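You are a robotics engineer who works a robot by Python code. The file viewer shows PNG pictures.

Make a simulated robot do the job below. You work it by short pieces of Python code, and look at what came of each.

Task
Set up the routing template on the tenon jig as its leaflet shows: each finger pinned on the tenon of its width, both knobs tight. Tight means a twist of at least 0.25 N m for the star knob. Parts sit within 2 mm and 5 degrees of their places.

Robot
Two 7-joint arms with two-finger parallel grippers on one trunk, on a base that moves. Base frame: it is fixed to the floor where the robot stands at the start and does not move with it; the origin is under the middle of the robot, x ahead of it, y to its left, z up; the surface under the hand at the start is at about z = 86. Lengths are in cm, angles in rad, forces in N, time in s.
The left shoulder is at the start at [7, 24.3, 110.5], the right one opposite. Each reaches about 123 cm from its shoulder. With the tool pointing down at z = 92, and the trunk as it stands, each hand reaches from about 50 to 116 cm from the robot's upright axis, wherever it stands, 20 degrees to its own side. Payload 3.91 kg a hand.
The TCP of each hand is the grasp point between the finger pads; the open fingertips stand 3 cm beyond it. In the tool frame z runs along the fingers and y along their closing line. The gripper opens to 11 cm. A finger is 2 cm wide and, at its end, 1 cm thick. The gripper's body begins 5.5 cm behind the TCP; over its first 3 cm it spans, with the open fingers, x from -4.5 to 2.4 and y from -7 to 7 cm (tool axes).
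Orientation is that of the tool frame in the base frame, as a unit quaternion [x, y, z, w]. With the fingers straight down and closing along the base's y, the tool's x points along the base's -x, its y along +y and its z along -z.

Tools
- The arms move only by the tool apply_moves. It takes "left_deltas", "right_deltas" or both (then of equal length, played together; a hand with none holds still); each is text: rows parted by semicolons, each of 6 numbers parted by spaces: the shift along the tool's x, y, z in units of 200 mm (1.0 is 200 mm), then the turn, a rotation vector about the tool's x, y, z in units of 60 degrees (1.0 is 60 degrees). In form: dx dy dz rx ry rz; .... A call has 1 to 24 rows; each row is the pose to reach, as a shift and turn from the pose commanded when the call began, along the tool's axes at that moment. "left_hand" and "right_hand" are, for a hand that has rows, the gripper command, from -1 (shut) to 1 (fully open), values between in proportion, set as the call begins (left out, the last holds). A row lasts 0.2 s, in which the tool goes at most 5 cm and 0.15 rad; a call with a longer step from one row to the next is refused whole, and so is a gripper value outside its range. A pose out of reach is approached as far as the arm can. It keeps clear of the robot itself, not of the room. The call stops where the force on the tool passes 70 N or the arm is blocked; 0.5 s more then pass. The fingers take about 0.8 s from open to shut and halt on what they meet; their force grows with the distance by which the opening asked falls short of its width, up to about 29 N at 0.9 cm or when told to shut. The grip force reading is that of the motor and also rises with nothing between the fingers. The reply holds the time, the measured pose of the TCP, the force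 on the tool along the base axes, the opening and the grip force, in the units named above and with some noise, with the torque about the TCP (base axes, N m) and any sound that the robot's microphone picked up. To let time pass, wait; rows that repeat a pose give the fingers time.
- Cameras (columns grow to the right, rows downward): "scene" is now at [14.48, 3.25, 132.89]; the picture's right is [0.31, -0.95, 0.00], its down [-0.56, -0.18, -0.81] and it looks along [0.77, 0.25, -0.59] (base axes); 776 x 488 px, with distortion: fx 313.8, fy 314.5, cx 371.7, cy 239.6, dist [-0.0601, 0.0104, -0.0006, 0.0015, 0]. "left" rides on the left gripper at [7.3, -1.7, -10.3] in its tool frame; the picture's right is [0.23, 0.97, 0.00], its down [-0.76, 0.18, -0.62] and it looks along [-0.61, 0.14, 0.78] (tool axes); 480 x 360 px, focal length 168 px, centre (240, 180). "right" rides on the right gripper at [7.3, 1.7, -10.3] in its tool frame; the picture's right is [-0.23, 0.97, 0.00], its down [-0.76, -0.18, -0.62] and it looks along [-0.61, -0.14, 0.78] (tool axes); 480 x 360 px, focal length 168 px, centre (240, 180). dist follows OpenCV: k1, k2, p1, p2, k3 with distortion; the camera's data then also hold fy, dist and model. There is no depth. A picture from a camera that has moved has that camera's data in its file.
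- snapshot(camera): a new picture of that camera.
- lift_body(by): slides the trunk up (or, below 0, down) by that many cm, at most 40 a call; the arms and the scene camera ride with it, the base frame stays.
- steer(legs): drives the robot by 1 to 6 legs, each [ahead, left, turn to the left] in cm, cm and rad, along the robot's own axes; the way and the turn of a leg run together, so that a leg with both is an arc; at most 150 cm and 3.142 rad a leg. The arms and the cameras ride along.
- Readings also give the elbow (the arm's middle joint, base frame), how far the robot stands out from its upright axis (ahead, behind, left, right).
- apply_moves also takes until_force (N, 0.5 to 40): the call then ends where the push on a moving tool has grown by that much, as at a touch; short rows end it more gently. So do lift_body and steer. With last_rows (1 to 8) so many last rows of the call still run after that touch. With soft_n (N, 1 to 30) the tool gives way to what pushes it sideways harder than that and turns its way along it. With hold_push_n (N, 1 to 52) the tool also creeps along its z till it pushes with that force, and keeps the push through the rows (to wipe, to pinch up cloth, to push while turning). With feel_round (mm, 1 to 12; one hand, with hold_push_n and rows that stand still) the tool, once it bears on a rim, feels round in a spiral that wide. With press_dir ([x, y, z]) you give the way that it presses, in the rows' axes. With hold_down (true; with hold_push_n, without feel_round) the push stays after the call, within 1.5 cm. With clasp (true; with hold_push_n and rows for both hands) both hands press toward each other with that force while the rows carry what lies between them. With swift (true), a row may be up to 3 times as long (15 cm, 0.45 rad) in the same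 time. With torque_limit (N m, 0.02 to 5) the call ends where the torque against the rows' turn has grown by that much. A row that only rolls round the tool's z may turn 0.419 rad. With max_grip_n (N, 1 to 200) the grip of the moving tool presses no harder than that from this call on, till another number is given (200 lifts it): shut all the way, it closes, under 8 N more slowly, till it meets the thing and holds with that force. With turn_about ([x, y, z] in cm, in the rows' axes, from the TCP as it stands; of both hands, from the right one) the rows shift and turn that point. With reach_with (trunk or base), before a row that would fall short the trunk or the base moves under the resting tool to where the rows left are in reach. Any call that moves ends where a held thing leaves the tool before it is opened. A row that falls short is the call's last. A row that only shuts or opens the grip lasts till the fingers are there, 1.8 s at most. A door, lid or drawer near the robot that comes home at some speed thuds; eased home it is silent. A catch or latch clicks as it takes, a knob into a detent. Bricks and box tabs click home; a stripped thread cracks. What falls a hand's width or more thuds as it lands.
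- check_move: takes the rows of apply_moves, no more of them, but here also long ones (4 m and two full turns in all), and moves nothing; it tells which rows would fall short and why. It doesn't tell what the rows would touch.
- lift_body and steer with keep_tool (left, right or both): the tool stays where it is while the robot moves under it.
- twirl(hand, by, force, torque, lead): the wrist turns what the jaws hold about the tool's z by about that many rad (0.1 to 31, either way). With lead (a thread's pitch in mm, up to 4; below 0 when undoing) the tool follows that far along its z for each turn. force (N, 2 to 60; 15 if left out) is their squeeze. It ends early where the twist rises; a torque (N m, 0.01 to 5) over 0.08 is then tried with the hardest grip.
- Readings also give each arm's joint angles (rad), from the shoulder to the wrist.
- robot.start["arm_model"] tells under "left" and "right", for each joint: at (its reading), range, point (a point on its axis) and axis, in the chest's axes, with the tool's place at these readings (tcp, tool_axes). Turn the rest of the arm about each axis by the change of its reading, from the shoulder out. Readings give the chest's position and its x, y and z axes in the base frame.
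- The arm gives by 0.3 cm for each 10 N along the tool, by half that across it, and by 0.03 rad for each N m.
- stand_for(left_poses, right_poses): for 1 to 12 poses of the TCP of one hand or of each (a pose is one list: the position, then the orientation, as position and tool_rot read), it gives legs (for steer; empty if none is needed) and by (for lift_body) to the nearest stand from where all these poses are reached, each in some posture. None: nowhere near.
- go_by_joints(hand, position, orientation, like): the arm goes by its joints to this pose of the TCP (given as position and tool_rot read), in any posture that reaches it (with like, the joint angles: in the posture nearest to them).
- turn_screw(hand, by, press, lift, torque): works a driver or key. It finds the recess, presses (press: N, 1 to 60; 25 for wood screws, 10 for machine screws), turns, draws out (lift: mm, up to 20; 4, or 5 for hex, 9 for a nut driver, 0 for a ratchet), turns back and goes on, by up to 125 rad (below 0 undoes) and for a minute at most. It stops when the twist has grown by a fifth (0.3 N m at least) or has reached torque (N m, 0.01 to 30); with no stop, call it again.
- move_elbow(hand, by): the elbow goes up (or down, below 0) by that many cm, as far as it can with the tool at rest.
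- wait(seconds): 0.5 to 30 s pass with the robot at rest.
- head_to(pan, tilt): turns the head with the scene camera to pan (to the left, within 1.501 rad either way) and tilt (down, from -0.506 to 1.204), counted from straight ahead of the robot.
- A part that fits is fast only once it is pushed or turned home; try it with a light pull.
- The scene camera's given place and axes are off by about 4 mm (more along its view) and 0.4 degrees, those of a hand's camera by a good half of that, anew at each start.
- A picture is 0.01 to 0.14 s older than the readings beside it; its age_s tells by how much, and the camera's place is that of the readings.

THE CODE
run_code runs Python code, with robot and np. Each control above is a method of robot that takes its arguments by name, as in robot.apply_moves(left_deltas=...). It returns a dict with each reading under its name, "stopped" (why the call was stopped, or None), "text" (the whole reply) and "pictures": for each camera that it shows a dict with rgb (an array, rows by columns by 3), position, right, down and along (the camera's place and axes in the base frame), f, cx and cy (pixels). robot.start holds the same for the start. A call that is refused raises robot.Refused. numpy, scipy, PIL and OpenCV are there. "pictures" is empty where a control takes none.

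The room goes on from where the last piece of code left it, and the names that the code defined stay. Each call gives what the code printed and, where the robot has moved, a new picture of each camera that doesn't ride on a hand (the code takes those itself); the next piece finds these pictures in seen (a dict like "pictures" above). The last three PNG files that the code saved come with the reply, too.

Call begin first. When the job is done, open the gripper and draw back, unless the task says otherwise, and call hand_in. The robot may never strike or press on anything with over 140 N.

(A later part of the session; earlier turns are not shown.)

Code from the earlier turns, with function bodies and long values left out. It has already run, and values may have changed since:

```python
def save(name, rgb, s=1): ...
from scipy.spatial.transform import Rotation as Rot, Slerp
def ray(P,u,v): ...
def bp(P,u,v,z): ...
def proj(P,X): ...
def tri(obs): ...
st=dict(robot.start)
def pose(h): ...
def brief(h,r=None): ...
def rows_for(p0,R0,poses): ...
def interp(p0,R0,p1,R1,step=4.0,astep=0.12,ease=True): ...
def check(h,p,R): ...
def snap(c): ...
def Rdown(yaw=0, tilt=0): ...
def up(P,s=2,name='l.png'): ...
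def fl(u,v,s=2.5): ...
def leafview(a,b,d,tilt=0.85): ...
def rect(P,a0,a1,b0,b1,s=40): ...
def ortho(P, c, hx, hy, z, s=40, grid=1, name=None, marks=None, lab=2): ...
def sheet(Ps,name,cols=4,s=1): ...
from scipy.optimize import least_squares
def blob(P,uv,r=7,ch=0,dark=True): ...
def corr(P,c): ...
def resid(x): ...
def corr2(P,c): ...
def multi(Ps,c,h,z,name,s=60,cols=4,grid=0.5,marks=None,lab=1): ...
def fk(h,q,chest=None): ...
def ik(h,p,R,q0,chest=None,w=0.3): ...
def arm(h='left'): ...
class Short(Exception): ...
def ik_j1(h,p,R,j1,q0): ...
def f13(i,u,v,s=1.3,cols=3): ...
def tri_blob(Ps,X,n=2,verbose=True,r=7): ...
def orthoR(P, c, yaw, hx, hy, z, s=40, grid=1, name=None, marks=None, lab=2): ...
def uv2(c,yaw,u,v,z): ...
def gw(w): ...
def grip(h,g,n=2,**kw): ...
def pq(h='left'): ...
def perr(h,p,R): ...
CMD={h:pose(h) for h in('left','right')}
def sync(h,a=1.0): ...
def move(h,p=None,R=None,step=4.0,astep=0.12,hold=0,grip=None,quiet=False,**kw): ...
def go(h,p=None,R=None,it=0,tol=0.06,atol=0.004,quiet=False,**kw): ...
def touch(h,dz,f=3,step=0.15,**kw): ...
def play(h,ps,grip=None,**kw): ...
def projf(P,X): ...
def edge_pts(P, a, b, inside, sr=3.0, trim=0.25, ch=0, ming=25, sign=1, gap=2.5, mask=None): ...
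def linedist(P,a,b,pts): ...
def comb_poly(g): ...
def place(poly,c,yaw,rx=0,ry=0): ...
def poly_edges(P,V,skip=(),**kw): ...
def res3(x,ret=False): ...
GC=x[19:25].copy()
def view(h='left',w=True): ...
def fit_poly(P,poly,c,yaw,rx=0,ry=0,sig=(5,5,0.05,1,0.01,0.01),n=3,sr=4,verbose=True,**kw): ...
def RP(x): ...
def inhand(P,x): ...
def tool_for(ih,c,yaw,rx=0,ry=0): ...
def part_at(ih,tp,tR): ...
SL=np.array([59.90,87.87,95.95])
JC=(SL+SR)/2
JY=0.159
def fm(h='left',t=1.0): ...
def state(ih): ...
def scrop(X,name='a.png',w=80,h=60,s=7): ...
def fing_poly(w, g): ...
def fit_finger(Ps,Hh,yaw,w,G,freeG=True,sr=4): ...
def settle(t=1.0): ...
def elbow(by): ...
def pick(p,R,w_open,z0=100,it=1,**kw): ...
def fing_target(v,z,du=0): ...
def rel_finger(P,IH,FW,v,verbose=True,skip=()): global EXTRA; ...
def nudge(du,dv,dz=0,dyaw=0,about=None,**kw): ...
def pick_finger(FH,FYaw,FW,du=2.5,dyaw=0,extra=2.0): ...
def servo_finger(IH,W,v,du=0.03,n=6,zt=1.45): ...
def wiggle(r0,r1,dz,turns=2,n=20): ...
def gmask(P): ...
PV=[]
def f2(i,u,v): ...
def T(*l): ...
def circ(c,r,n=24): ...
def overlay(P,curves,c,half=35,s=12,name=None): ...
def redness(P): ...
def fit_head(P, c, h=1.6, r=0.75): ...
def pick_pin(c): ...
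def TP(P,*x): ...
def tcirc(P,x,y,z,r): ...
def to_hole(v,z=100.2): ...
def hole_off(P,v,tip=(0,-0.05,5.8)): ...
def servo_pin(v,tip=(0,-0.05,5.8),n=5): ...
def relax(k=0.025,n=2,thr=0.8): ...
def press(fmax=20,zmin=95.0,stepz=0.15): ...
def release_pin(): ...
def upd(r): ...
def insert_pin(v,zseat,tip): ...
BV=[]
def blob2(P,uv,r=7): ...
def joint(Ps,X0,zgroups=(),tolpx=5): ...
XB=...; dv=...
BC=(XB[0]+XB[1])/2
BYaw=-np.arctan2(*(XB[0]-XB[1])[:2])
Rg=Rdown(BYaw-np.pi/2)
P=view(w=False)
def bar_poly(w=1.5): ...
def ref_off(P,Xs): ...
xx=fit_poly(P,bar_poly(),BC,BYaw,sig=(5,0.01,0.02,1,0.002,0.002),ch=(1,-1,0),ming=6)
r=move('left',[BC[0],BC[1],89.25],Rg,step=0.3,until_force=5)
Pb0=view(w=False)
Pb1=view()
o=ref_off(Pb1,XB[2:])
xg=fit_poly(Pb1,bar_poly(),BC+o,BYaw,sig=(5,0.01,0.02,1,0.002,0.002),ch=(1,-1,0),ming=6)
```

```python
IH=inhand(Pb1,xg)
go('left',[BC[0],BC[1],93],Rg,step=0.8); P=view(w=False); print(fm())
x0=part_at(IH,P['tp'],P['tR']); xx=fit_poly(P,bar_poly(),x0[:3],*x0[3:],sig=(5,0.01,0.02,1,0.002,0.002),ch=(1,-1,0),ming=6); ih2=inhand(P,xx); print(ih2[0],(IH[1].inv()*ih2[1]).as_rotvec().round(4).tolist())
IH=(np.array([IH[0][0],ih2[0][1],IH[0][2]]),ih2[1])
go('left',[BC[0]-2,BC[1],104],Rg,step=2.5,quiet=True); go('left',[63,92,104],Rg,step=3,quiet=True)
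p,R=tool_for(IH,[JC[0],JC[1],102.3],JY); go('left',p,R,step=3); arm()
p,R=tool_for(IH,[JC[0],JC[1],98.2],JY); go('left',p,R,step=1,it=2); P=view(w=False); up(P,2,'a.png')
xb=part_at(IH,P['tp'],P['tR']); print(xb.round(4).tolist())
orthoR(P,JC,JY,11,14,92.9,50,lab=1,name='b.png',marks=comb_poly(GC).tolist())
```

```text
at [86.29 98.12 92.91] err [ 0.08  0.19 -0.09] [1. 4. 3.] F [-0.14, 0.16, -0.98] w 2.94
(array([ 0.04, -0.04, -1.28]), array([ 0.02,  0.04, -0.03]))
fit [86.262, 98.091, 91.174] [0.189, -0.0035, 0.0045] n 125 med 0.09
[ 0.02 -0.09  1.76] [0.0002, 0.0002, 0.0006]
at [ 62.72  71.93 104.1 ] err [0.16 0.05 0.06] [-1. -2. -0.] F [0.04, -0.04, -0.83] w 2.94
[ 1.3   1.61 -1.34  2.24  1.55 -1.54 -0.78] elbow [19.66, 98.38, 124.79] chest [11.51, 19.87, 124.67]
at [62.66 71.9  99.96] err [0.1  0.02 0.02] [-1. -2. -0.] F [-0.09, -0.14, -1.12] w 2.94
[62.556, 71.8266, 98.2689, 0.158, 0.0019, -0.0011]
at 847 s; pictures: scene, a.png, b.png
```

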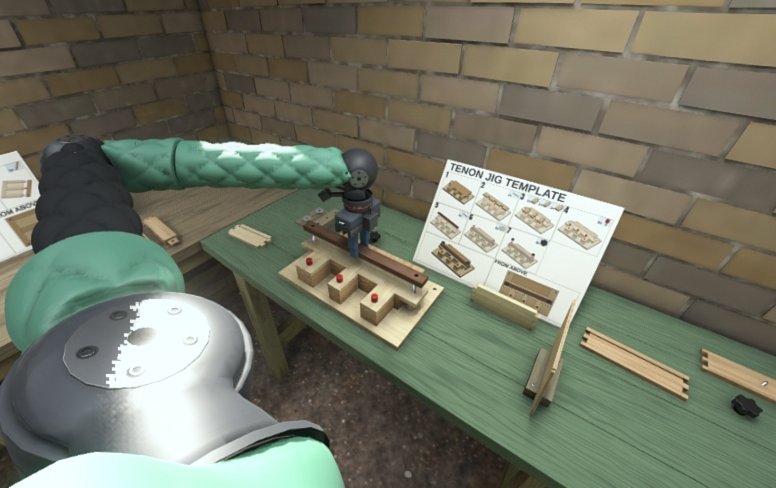

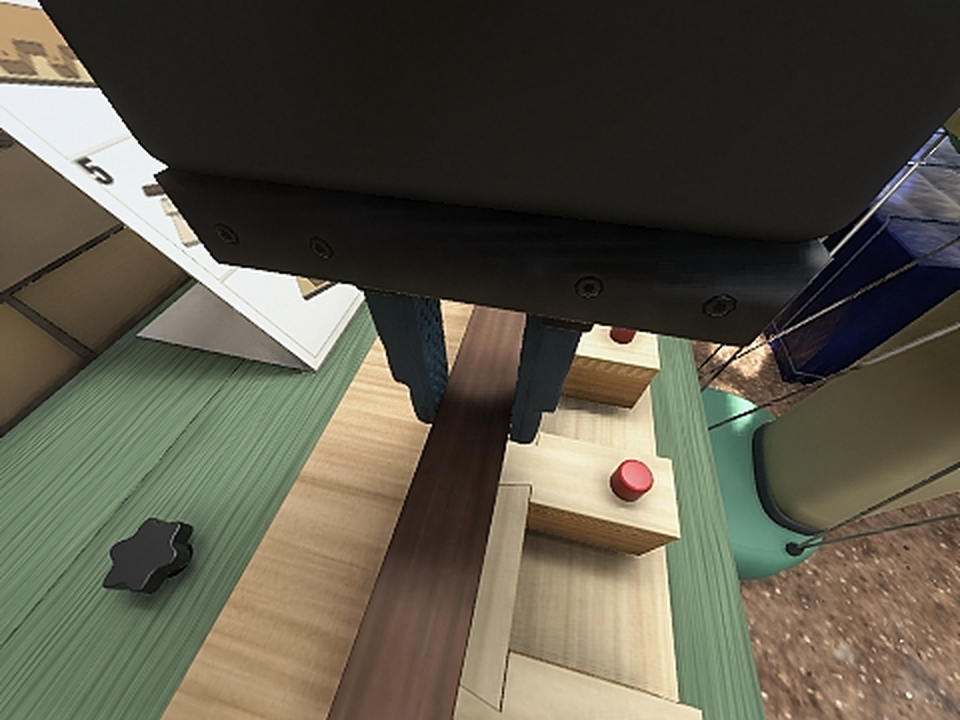

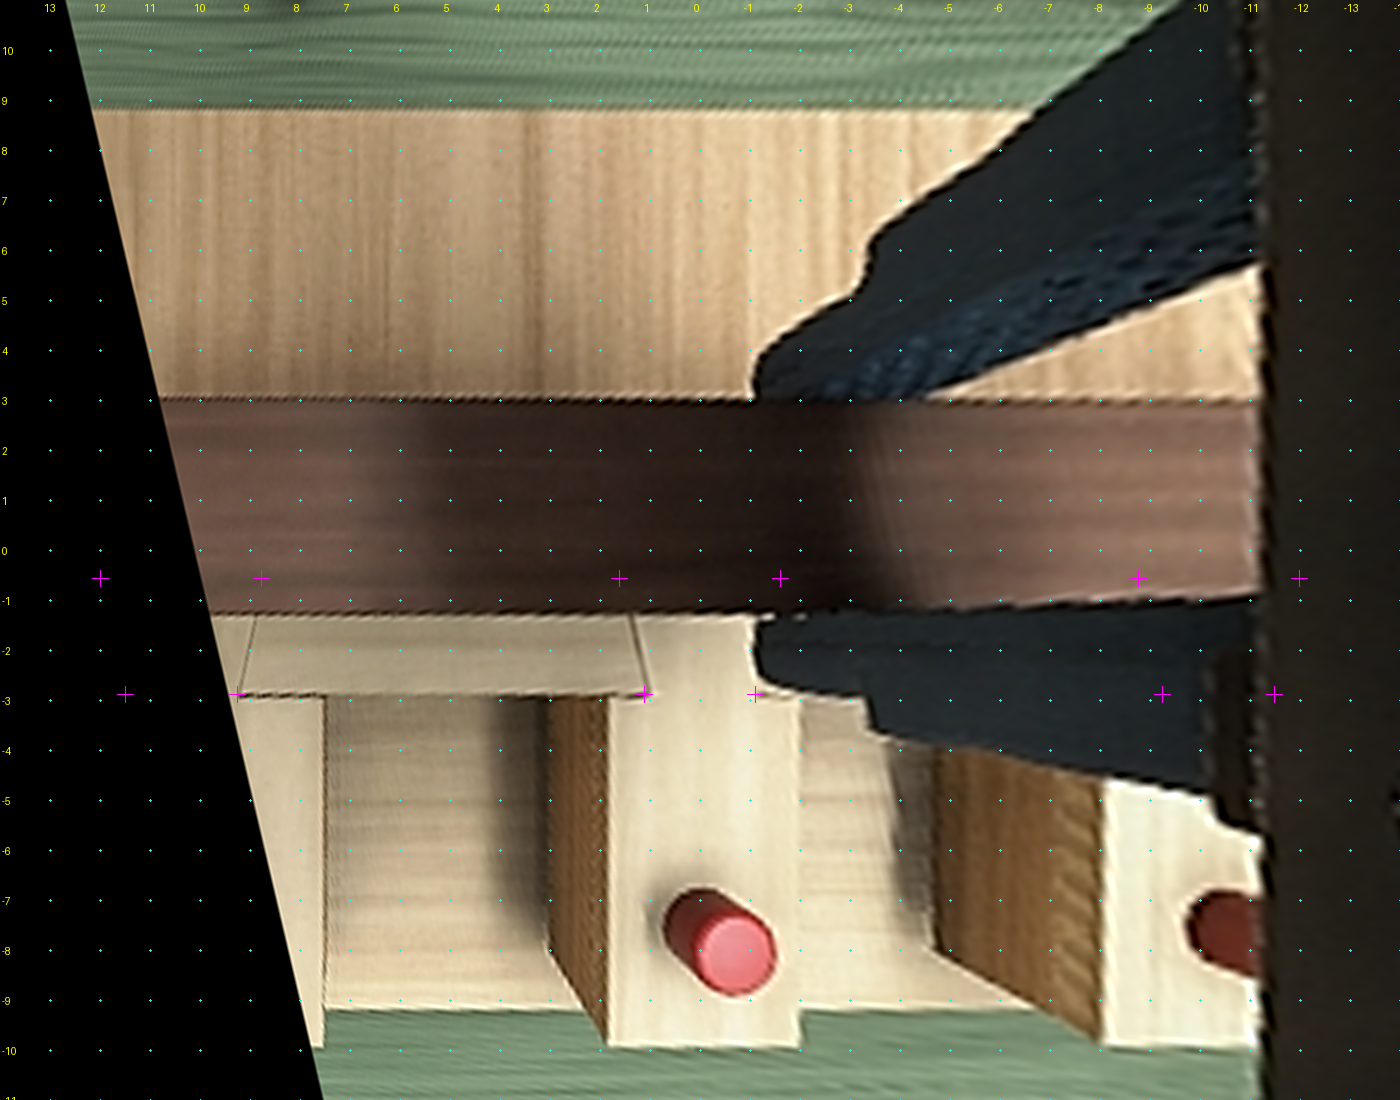

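```python
nudge(-0.06,0,-0.4,quiet=True); P=state(IH)
r=touch('left',1.6,f=3,step=0.1); P=state(IH); scrop(JC)
```

```text
part [62.561, 71.959, 97.845, 0.158, 0.0, -0.003] F [-0.09 -0.21 -1.24] T [ 0.01 -0.03  0.  ]
left p [62.51 71.92 99.25] z [0.003, 0.003, -1.0] y [0.987, 0.161, 0.003] F [0.0, -0.4, -1.2] T [0.02, -0.02, -0.01] w 2.94 gf 29.1 stop stopped in row 6 (left hand): the force on the tool changed by as much as was asked; the commanded pose now lies on the row's line, as far along as the tool got
part [62.526, 71.879, 97.504, 0.157, 0.0, -0.003] F [-0.21 -0.14 -0.71] T [ 0.    0.02 -0.01]
at 854 s; pictures: scene, a.png
```

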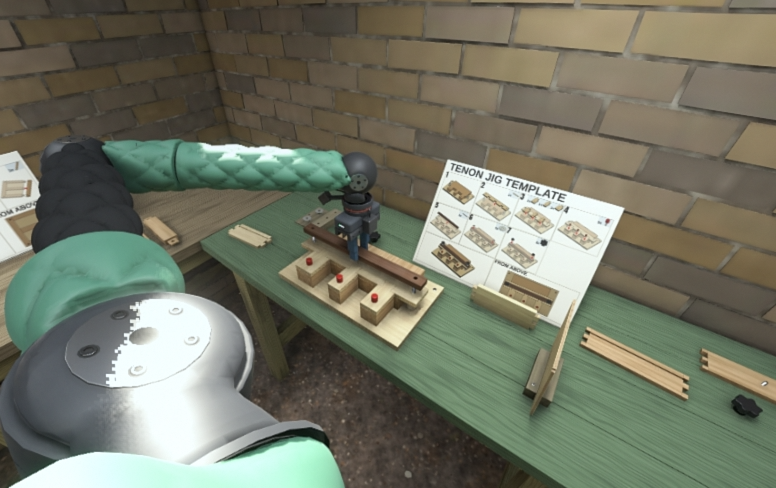

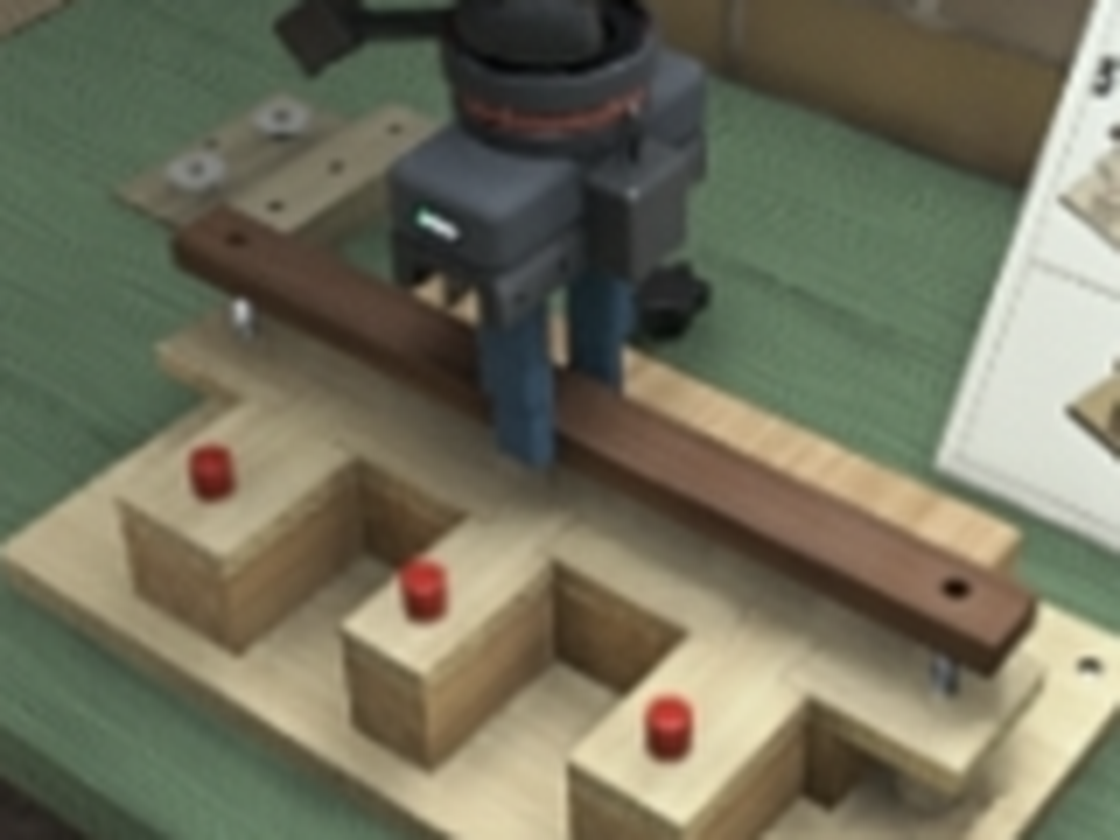

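```python
def jt(t): return Rot.from_euler('z',-JY).apply(t)
for i in range(2):
    p,R=CMD['left']; move('left',p-[0,0,0.12],R,quiet=True); f,t=fm(); print(pose('left')[0],'F',jt(f),'T',jt(t))
P=view(w=False); print(part_at(IH,P['tp'],P['tR']).round(4).tolist())
orthoR(P,JC,JY,11,14,92.9,50,lab=1,name='b.png',marks=comb_poly(GC).tolist())
```

```text
[62.52 72.04 99.13] F [-2.11 -0.65 -0.09] T [-0.03  0.08 -0.01]
[62.51 71.89 98.94] F [-1.39 -0.02 -1.13] T [0.02 0.03 0.01]
[62.3855, 71.8361, 97.3048, 0.1583, 0.001, -0.0007]
at 857 s; pictures: scene, b.png
```

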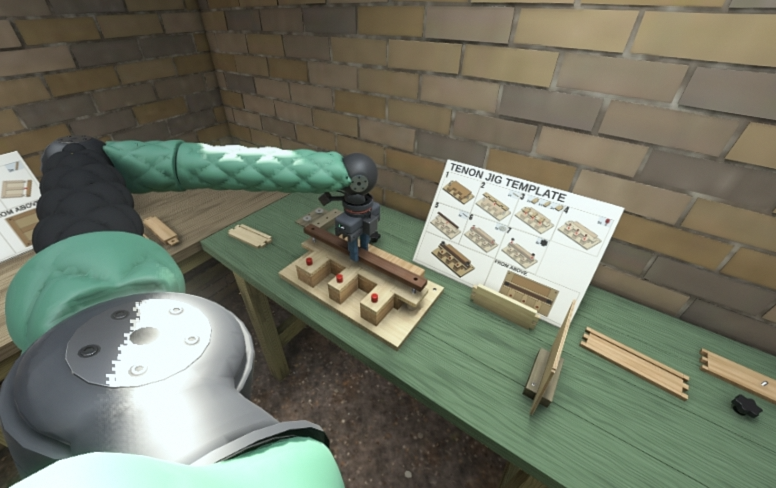

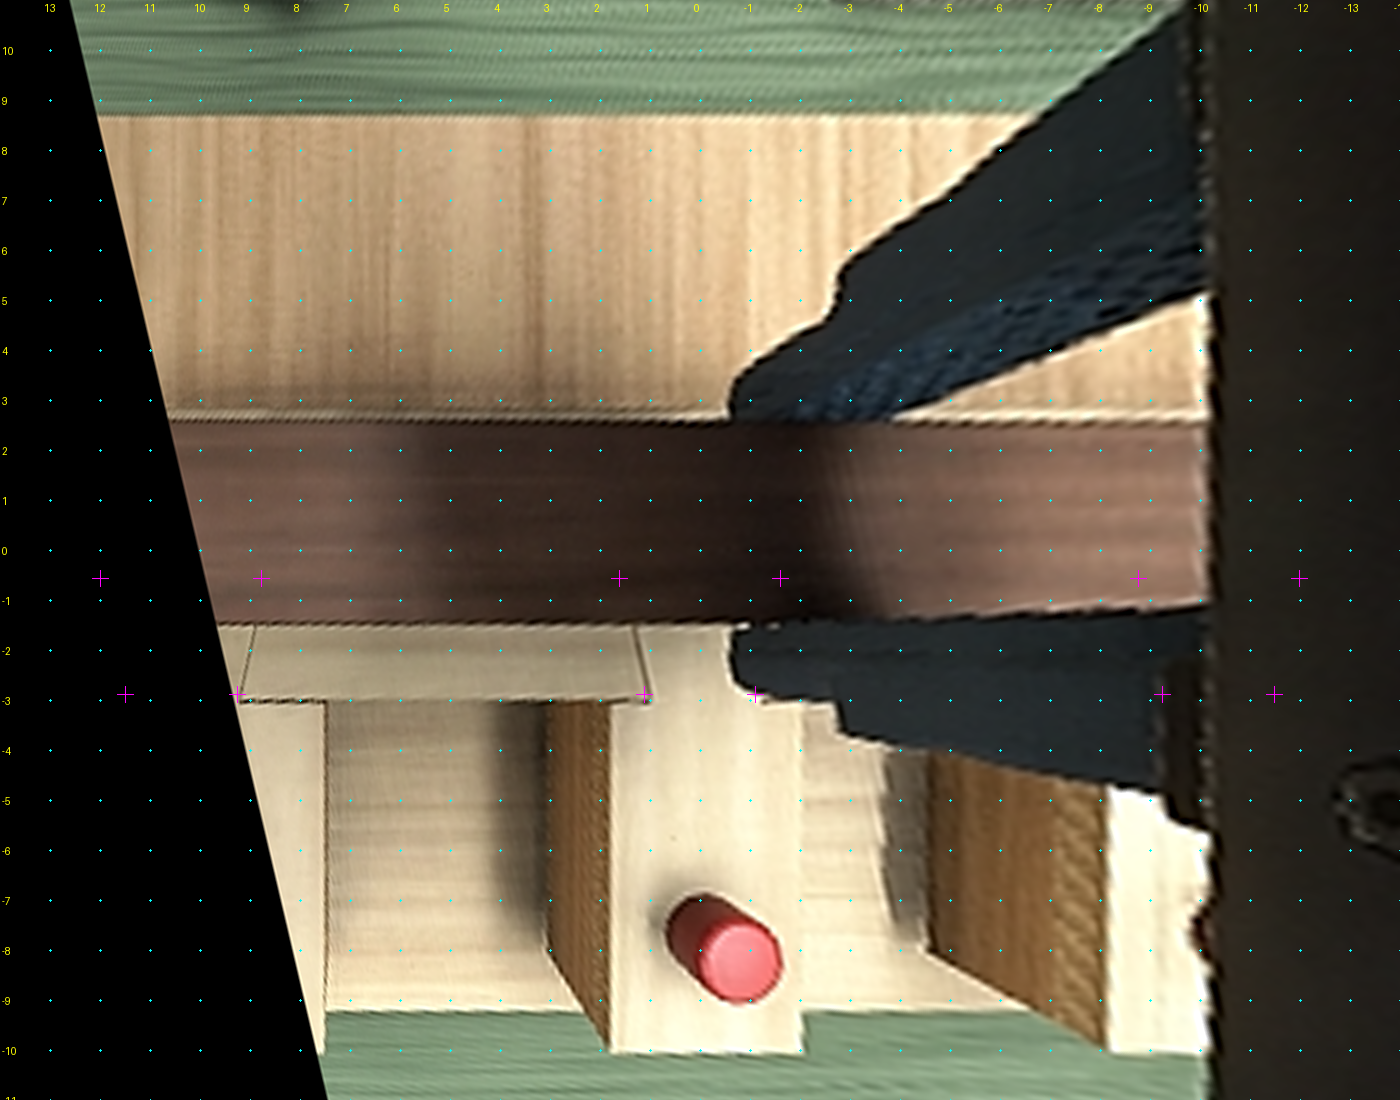

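```python
nudge(-0.08,0,0,quiet=True)
r=touch('left',1.2,f=4,step=0.1); P=state(IH); print(relax())
if not r['stopped']:
    r=touch('left',2.3,f=5,step=0.12); P=state(IH)
scrop(JC)
```

```text
left p [62.36 72.   97.74] z [0.001, 0.004, -1.0] y [0.987, 0.159, 0.002] F [0.2, -0.3, -1.3] T [0.01, 0.01, 0.02] w 2.94 gf 29.0 stop None
part [62.397, 72.004, 96.055, 0.158, -0.0, -0.001] F [ 0.06 -0.03 -1.23] T [-0.02 -0.01  0.01]
[-0.19  0.22 -0.61]
left p [62.48 71.88 96.18] z [0.003, 0.003, -1.0] y [0.987, 0.159, 0.003] F [0.6, 0.2, 0.1] T [-0.07, 0.02, 0.01] w 2.94 gf 29.0 stop stopped in row 16 (left hand): the force on the tool changed by as much as was asked; the commanded pose now lies on the row's line, as far along as the tool got
part [62.411, 71.995, 94.422, 0.158, -0.003, -0.001] F [-0.08 -0.25  0.42] T [-0.03  0.03 -0.04]
at 870 s; pictures: scene, a.png
```

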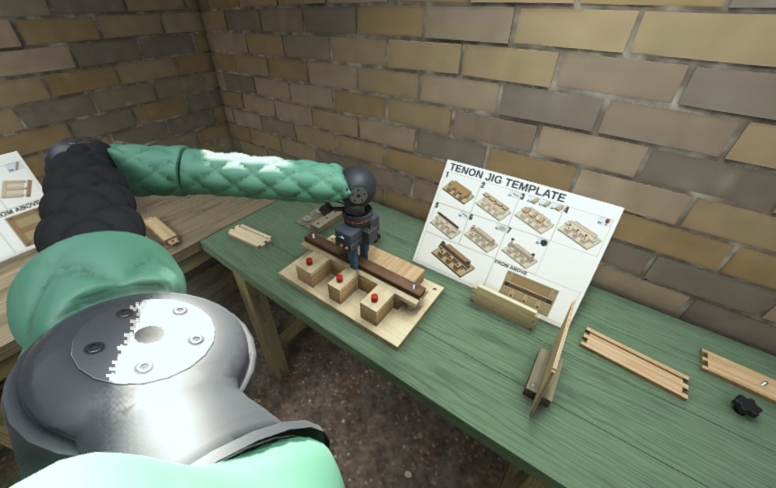

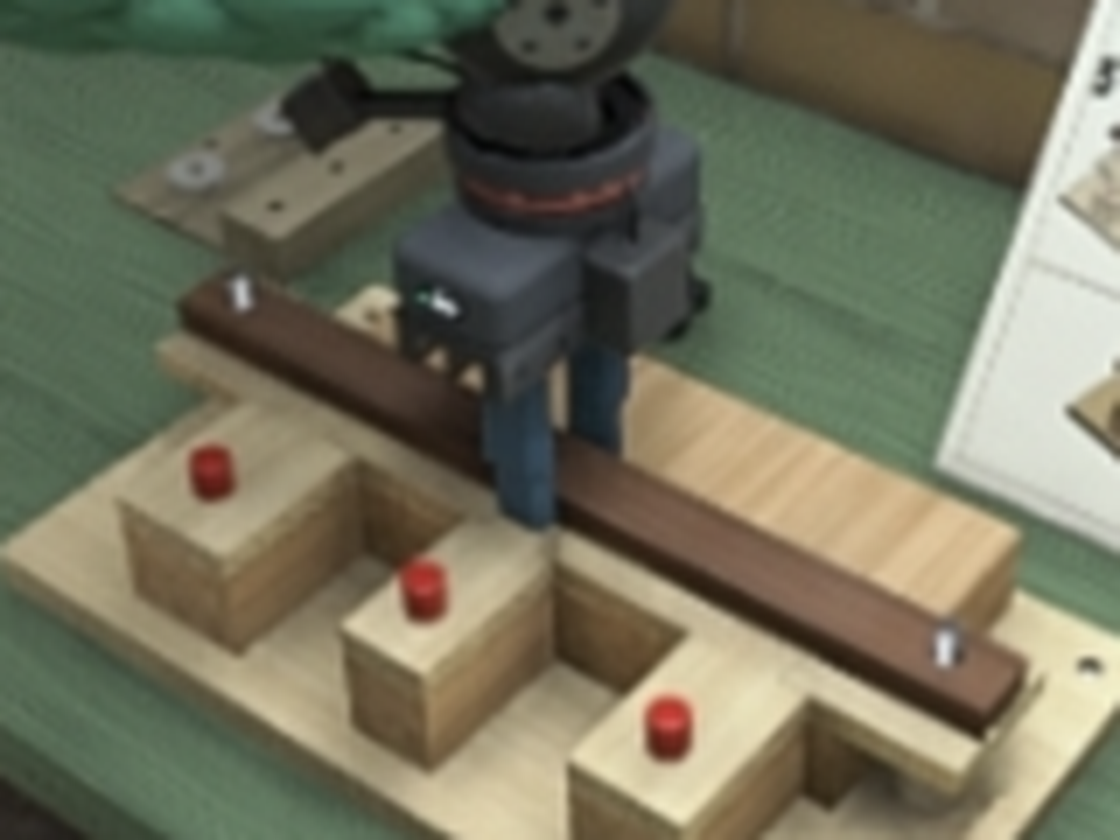

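```python
grip('left',gw(5.0),3); p,R=CMD['left']; go('left',p+[0,0,8],R,step=1.5,quiet=True)
go('left',[62,100,104],Rdown(JY),quiet=True,grip=gw(6))
go('left',[65,106,97],Rdown(JY,0.4),quiet=True)
go('left',[66,106.2,93],Rdown(JY,0.75),step=1.5); Wa=view(w=False); arm()
go('left',[66,106.2,98],Rdown(JY,0.3),quiet=True)
go('left',[70,106.8,94],Rdown(JY),step=1.5); Wb=view(w=False)
WC=np.array([69.67,106.79,87.5])
save('a.png',np.hstack([overlay(P,[circ(WC,1.45),circ(WC,0.45)],WC,half=28,s=14) for P in(Wa,Wb)]))
multi([PV[0],PV[1],PV[2],Wa,Wb,BV[0]],WC,2.2,87.5,'b.png',s=100,cols=3)
```

```text
left p [62.43 71.89 96.15] z [0.001, 0.004, -1.0] y [0.987, 0.159, 0.002] F [0.3, -0.8, 0.4] T [0.0, -0.03, -0.02] w 5.04 gf 0.1 stop None
at [ 66.1  106.26  93.15] err [0.1  0.06 0.15] [1. 3. 1.] F [0.16, 0.01, -0.15] w 6.01
[ 1.11  1.84 -1.57  1.77  1.43 -0.37  0.23] elbow [8.34, 97.18, 129.3] chest [11.3, 20.03, 124.53]
at [ 69.87 106.8   94.12] err [-0.13  0.    0.12] [ 0.  0. -3.] F [-0.05, -0.02, -0.18] w 6.01
at 887 s; pictures: scene, a.png, b.png
```

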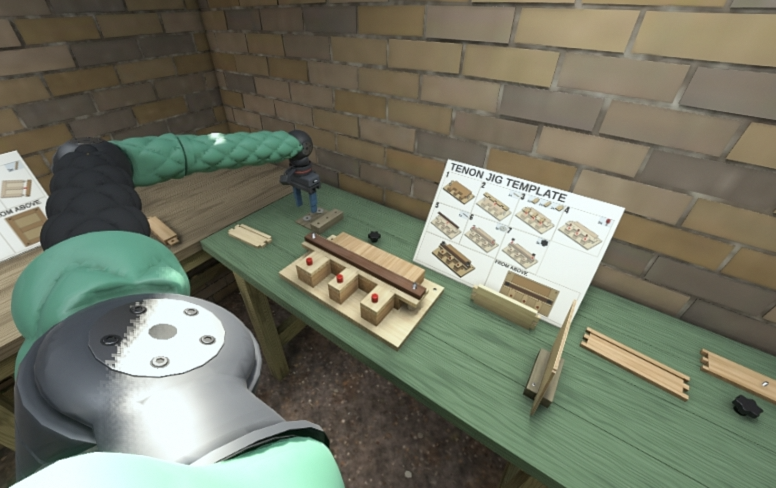

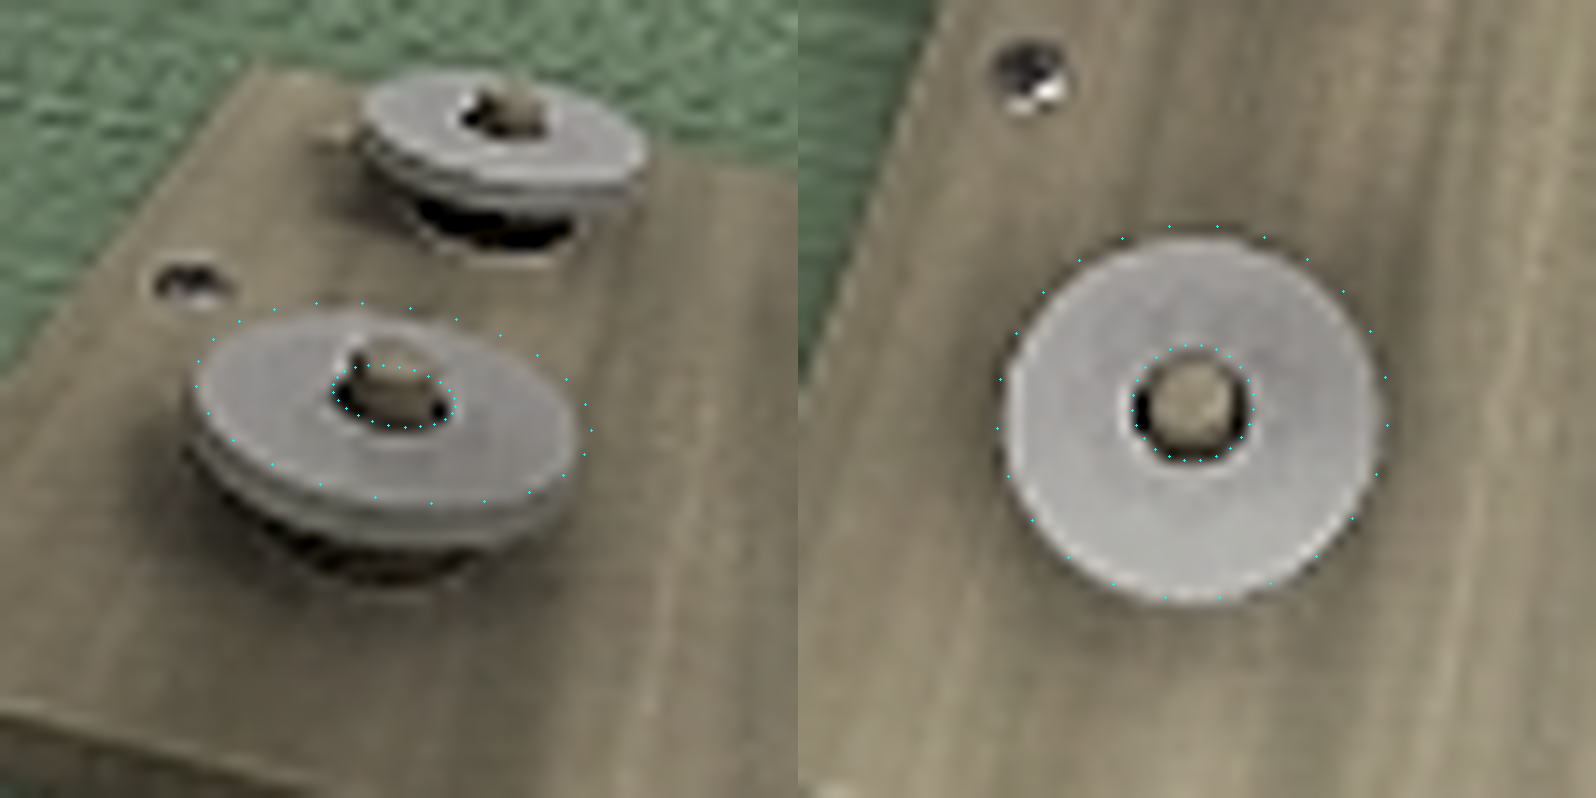

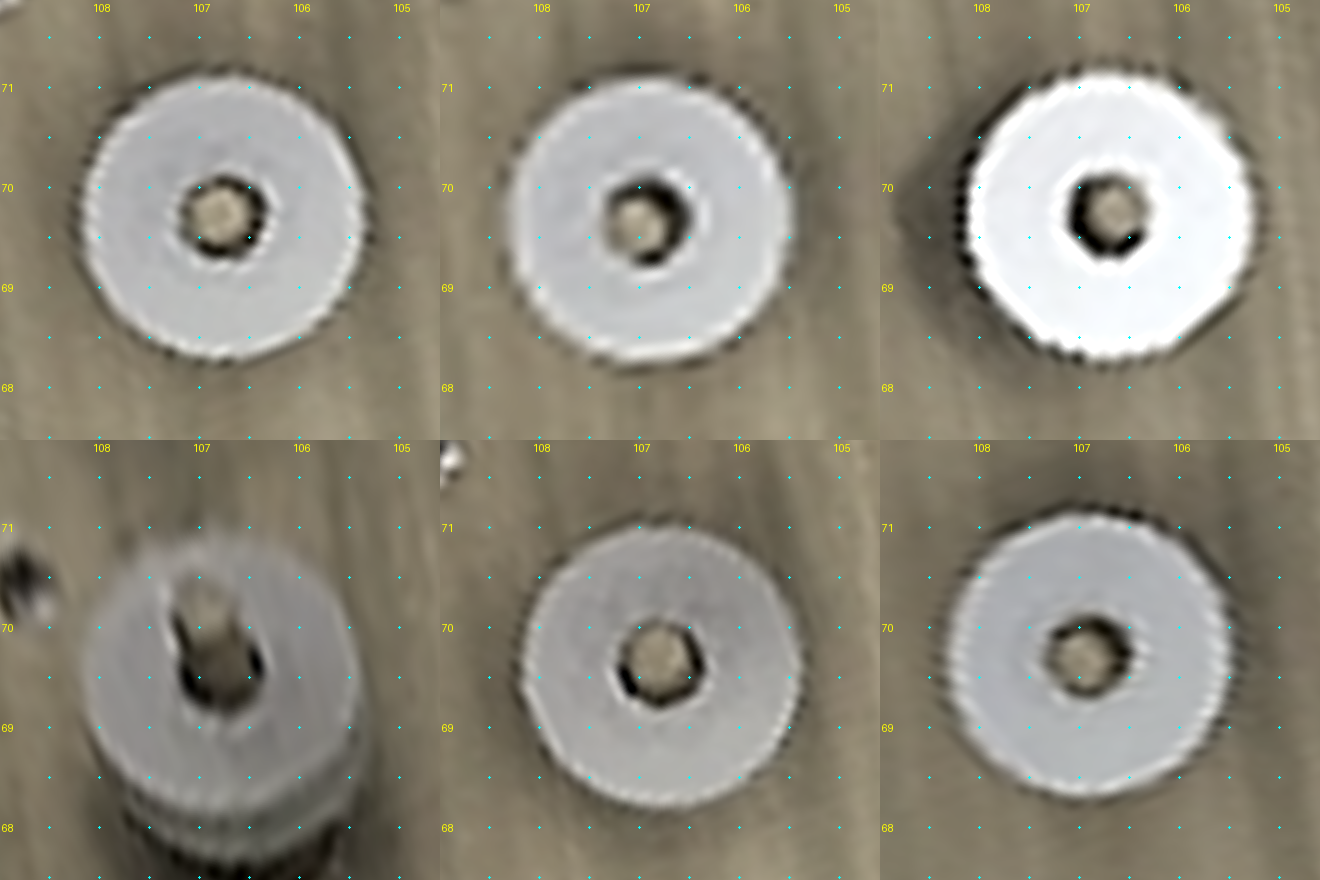

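```python
def fit_circle(P,c,r,sign=1,ch=0,ming=12,fr=False,angs=None,sr=3,verbose=True,mask=True):
    c=np.array(c,float); mk=gmask(P) if mask else None
    for it in range(2):
        C=circ(c,r,49); pts=[]
        for k in range(49):
            a,b=C[k],C[(k+1)%49]
            if angs is not None:
                an=(np.arctan2(a[1]-c[1],a[0]-c[0])-angs[0])%(2*np.pi)
                if an>angs[1]: continue
            p=edge_pts(P,a,b,c,sr=sr if it==0 else 2,trim=0.04,ch=ch,ming=ming,sign=sign,mask=mk)
            if len(p): pts.append(p.mean(0))
        W=np.array([bp(P,*p,c[2]) for p in pts])
        s=least_squares(lambda x:np.r_[np.hypot(W[:,0]-x[0],W[:,1]-x[1])-x[2],(x[2]-r)*(0.01 if fr else 3)],[c[0],c[1],r],loss='cauchy',f_scale=0.03)
        c[:2]=s.x[:2]
    if verbose: print('circle',s.x.round(3).tolist(),len(W),'med',np.median(abs(s.fun)).round(3))
    return c
def pick_washer(c):
    Rg=Rdown(JY)
    go('left',[c[0],c[1],97],Rg,grip=gw(4.4),quiet=True)
    go('left',[c[0],c[1],92.5],Rg,step=1.5,it=1); P=view(w=False)
    c2=fit_circle(P,c,1.4,ch=2,mask=False); assert np.linalg.norm(c2-c)<0.4
    overlay(P,[circ(c2,1.4)],c2,name='c.png')
    d=c2-P['tp']; p=CMD['left'][0]+[d[0],d[1],0]+uv2([0,0],JY,0,0.07,0); p[2]=89.85
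    r=move('left',p,Rg,step=0.3,until_force=4,quiet=True); settle(0.5); assert pose('left')[0][2]<90.15
    grip('left',-1,6,max_grip_n=14); Pg=view(); print(fm()); assert 2.4<st['left_gripper_width']<2.9
    zt=Pg['tp'][2]-c[2]
    r=move('left',p+[0,0,2.5],Rg,step=0.3,until_force=8); assert not r['stopped']
    return view(),zt
P,zt=pick_washer(np.array([69.66,106.8,87.47])); print(zt)
overlay(P,[tcirc(P,0,-0.07,zt,1.4),tcirc(P,0,-.07,zt,.43)],TP(P,0,0,zt),half=30,s=16,name='a.png')
```

```text
at [ 69.7  106.78  92.41] err [ 0.04 -0.02 -0.09] [-0.  2. -3.] F [0.13, 0.09, 0.23] w 4.43
circle [69.683, 106.726, 1.405] 49 med 0.007
left p [ 69.62 107.07  89.64] z [-0.0, 0.002, -1.0] y [-0.156, 0.988, 0.002] F [-0.7, -0.8, 0.5] T [0.0, 0.01, -0.01] w 2.7 gf 13.4 stop None
(array([-0.07, -0.07,  0.5 ]), array([-0.01, -0.03,  0.  ]))
left p [ 69.61 107.01  92.35] z [-0.0, 0.002, -1.0] y [-0.156, 0.988, 0.002] F [-0.3, 0.2, 0.3] T [-0.02, 0.0, -0.01] w 2.7 gf 13.0 stop None
2.396564134827017
at 902 s; pictures: scene, c.png, a.png
```

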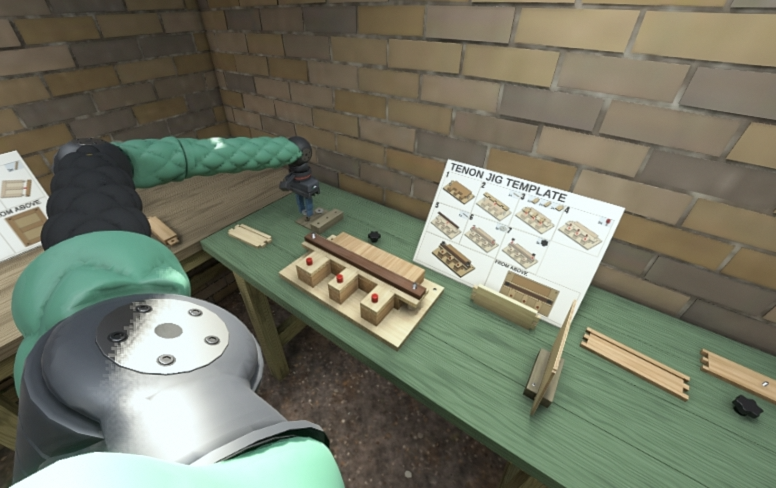

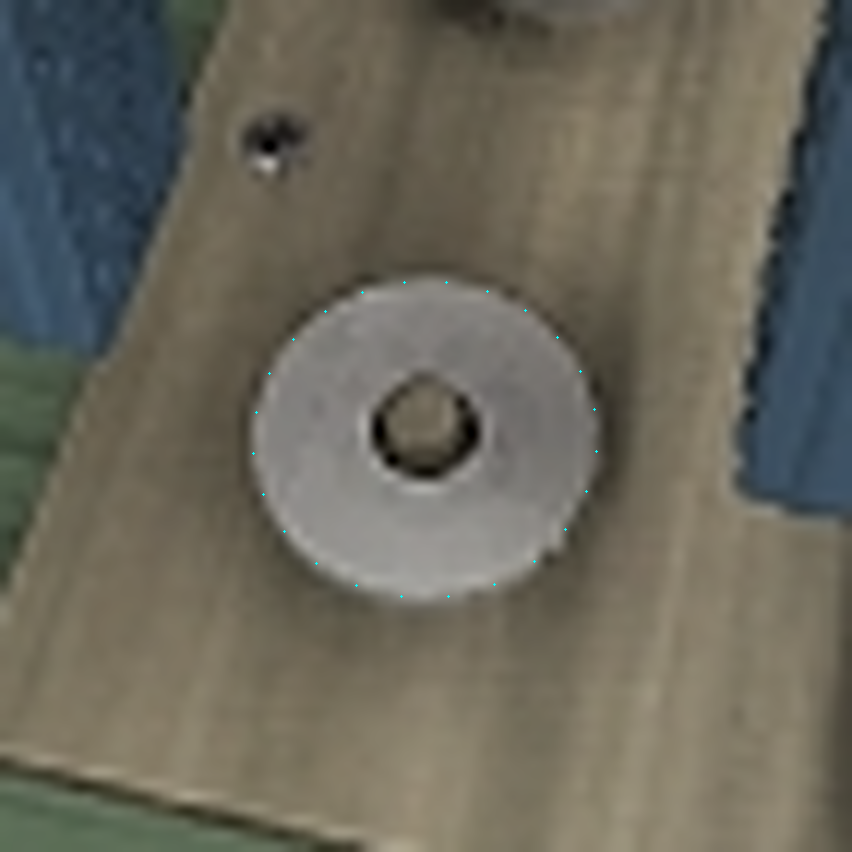

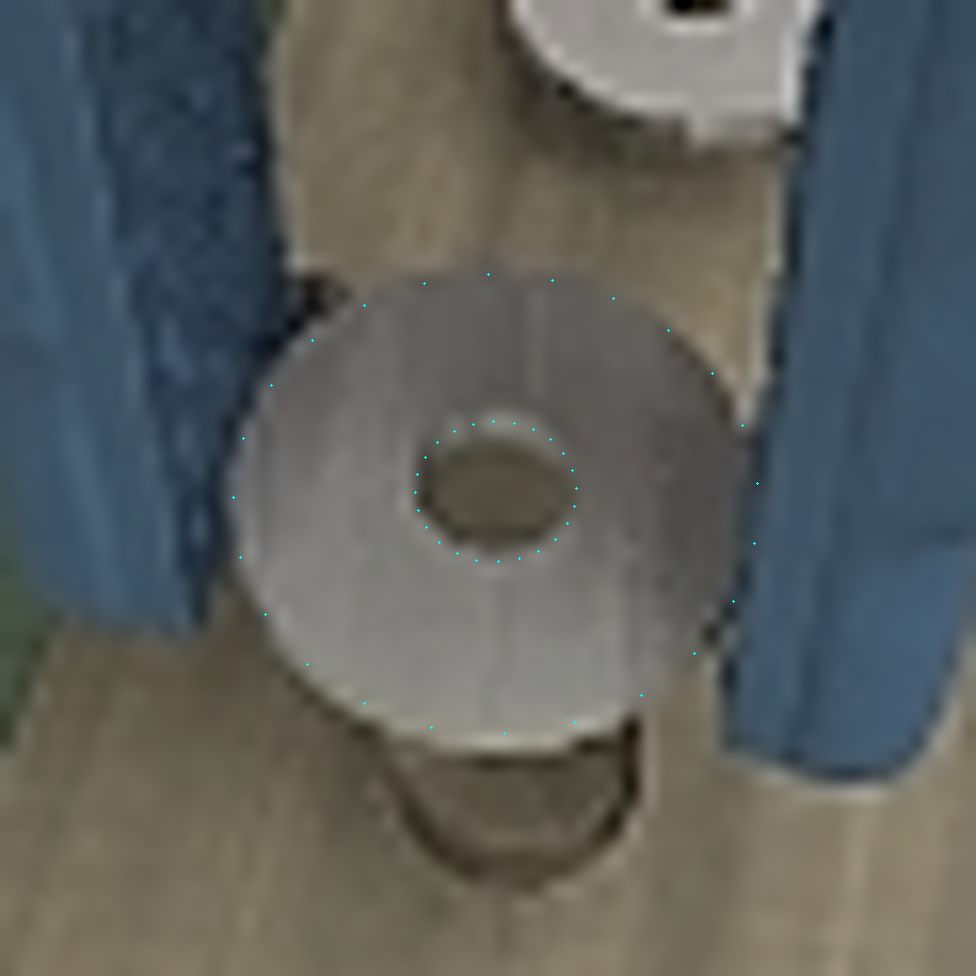

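```python
def to_stud(S,z):
    p,R=CMD['left']; go('left',[p[0],p[1],max(p[2],z+1)],R,step=2.5,quiet=True)
    h=uv2(S,JY,-0.03,0.07,max(p[2],z+1)); go('left',h,Rdown(JY),step=3,quiet=True); h[2]=z; go('left',h,Rdown(JY),step=1.5,it=1); return view(w=False)
P=to_stud(SL,103.2); WH=np.array([-0.06,-0.06,zt])
overlay(P,[tcirc(P,*WH,1.4),tcirc(P,*WH,.43),circ(SL,0.3),circ([SL[0],SL[1],94.42],0.4)],SL+[0,0,1],half=36,s=13,name='a.png')
save('b.png',np.hstack([np.array(orthoR(P,SL,JY,3.5,3.5,z,110,grid=0.5,lab=1)) for z in (95.95,94.42)]))
print(Rot.from_euler('z',-JY).apply(TP(P,*WH)-SL))
```

```text
at [ 59.78  87.86 103.21] err [-0.08 -0.07  0.01] [ 2.  0. -3.] F [0.1, -0.1, -0.38] w 2.7
[-0.11 -0.01  4.92]
at 911 s; pictures: scene, a.png, b.png
```

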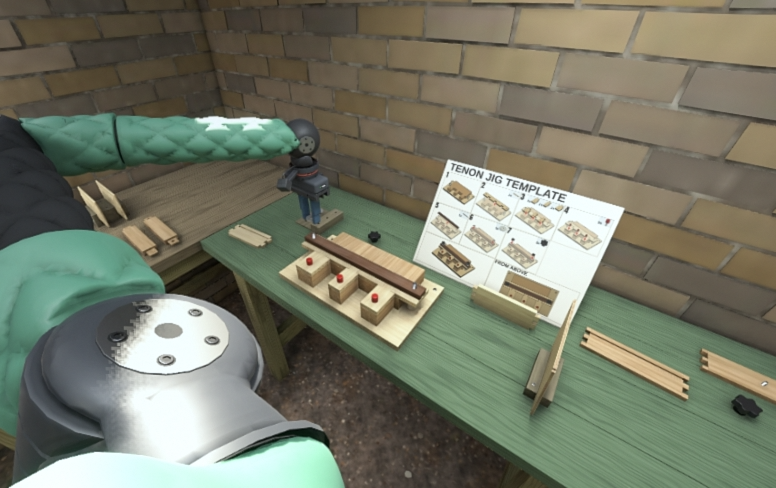

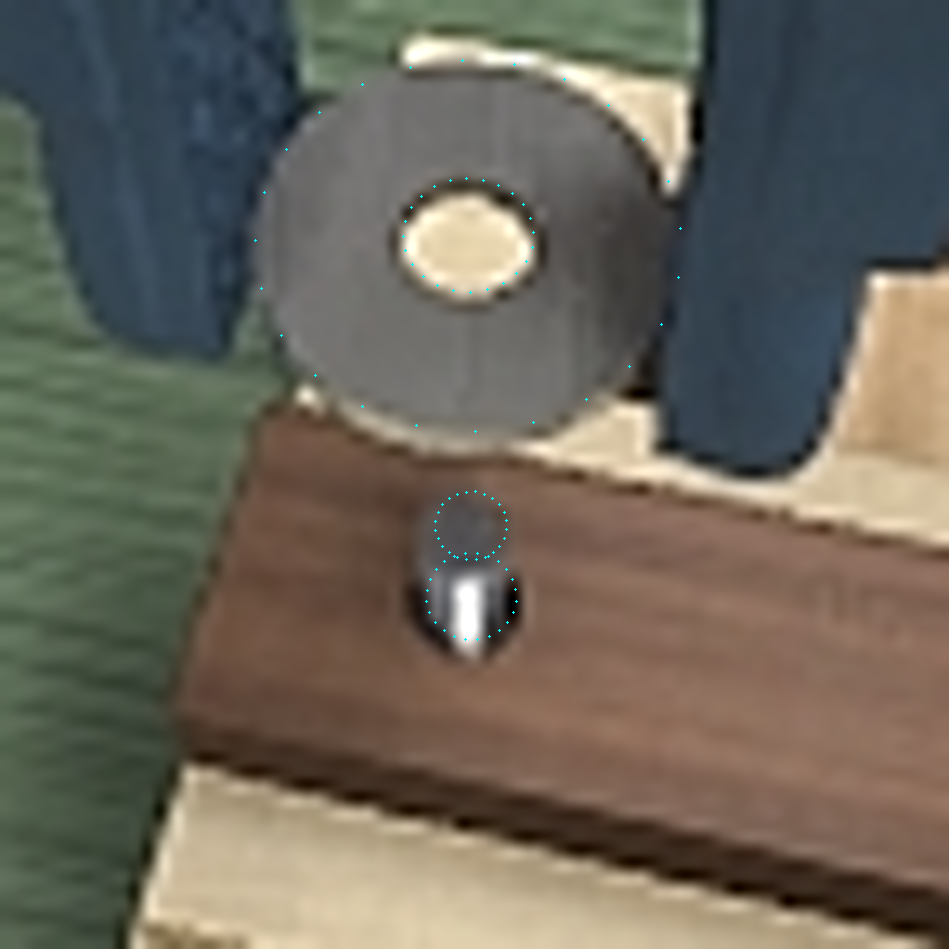

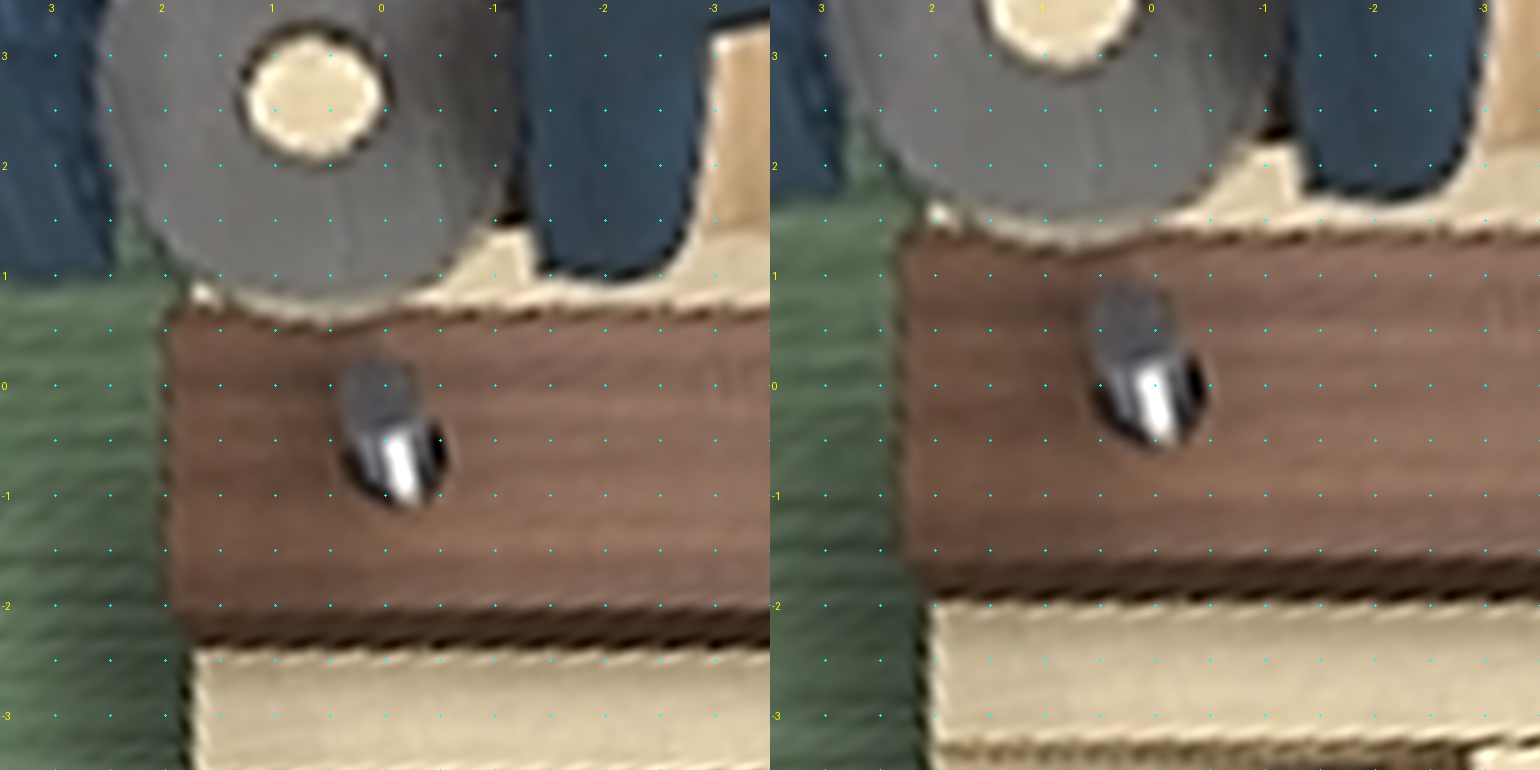

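```python
def refs(P,S,side):
    mk=gmask(P); Ri=Rot.from_euler('z',-JY); z=92.92
    a,b=uv2(S,JY,-1.5,side*2.0,z),uv2(S,JY,-1.5,-side*4.5,z)
    p=edge_pts(P,a,b,uv2(S,JY,-2.2,0,z),sr=3,ming=25,mask=mk); u=np.median([Ri.apply(bp(P,*q,z)-S)[0] for q in p]); n1=len(p)
    a,b=uv2(S,JY,-2.9,side*2.3,z),uv2(S,JY,-1.6,side*2.3,z)
    p=edge_pts(P,a,b,uv2(S,JY,-2.2,0,z),sr=3,trim=0.2,gap=1,ming=20,mask=mk); v=np.median([Ri.apply(bp(P,*q,z)-S)[1] for q in p])
    return np.array([u,v]),(n1,len(p))
ROFF={}
r0,n=refs(P,SL,1); print(r0,n); ROFF[1]=r0-[-0.04,0.06]
def stud_err(P,S,side,pt):
    r,n=refs(P,S,side); s_=r-ROFF[side]; w=Rot.from_euler('z',-JY).apply(TP(P,*pt)-S)
    d=s_-w[:2]; print('stud',s_.round(3).tolist(),'stud-part',d.round(3).tolist(),'dz',w[2].round(2),n); return d,s_
def servo_stud(S,side,pt,n=5,tol=0.045):
    for i in range(n):
        P=view(w=False); d,s_=stud_err(P,S,side,pt)
        if max(abs(d))<tol: break
        nudge(0.7*d[0],0.7*d[1],quiet=True)
    P=view(w=False); return P,s_
WH=np.array([-0.03,-0.06,zt])
nudge(0.11,0.07,99.05-103.2,step=1,quiet=True)
P,s_=servo_stud(SL,1,WH)
overlay(P,[tcirc(P,*WH,1.4),tcirc(P,*WH,.43),circ(uv2(SL,JY,*s_,SL[2]),0.3)],SL,half=36,s=13,name='a.png')
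```

```text
[-1.56  2.34] (22, 11)
stud [0.007, -0.054] stud-part [-0.135, -0.031] dz 0.65 (27, 13)
stud [-0.012, -0.016] stud-part [-0.032, -0.002] dz 0.67 (27, 13)
at 915 s; pictures: scene, a.png
```

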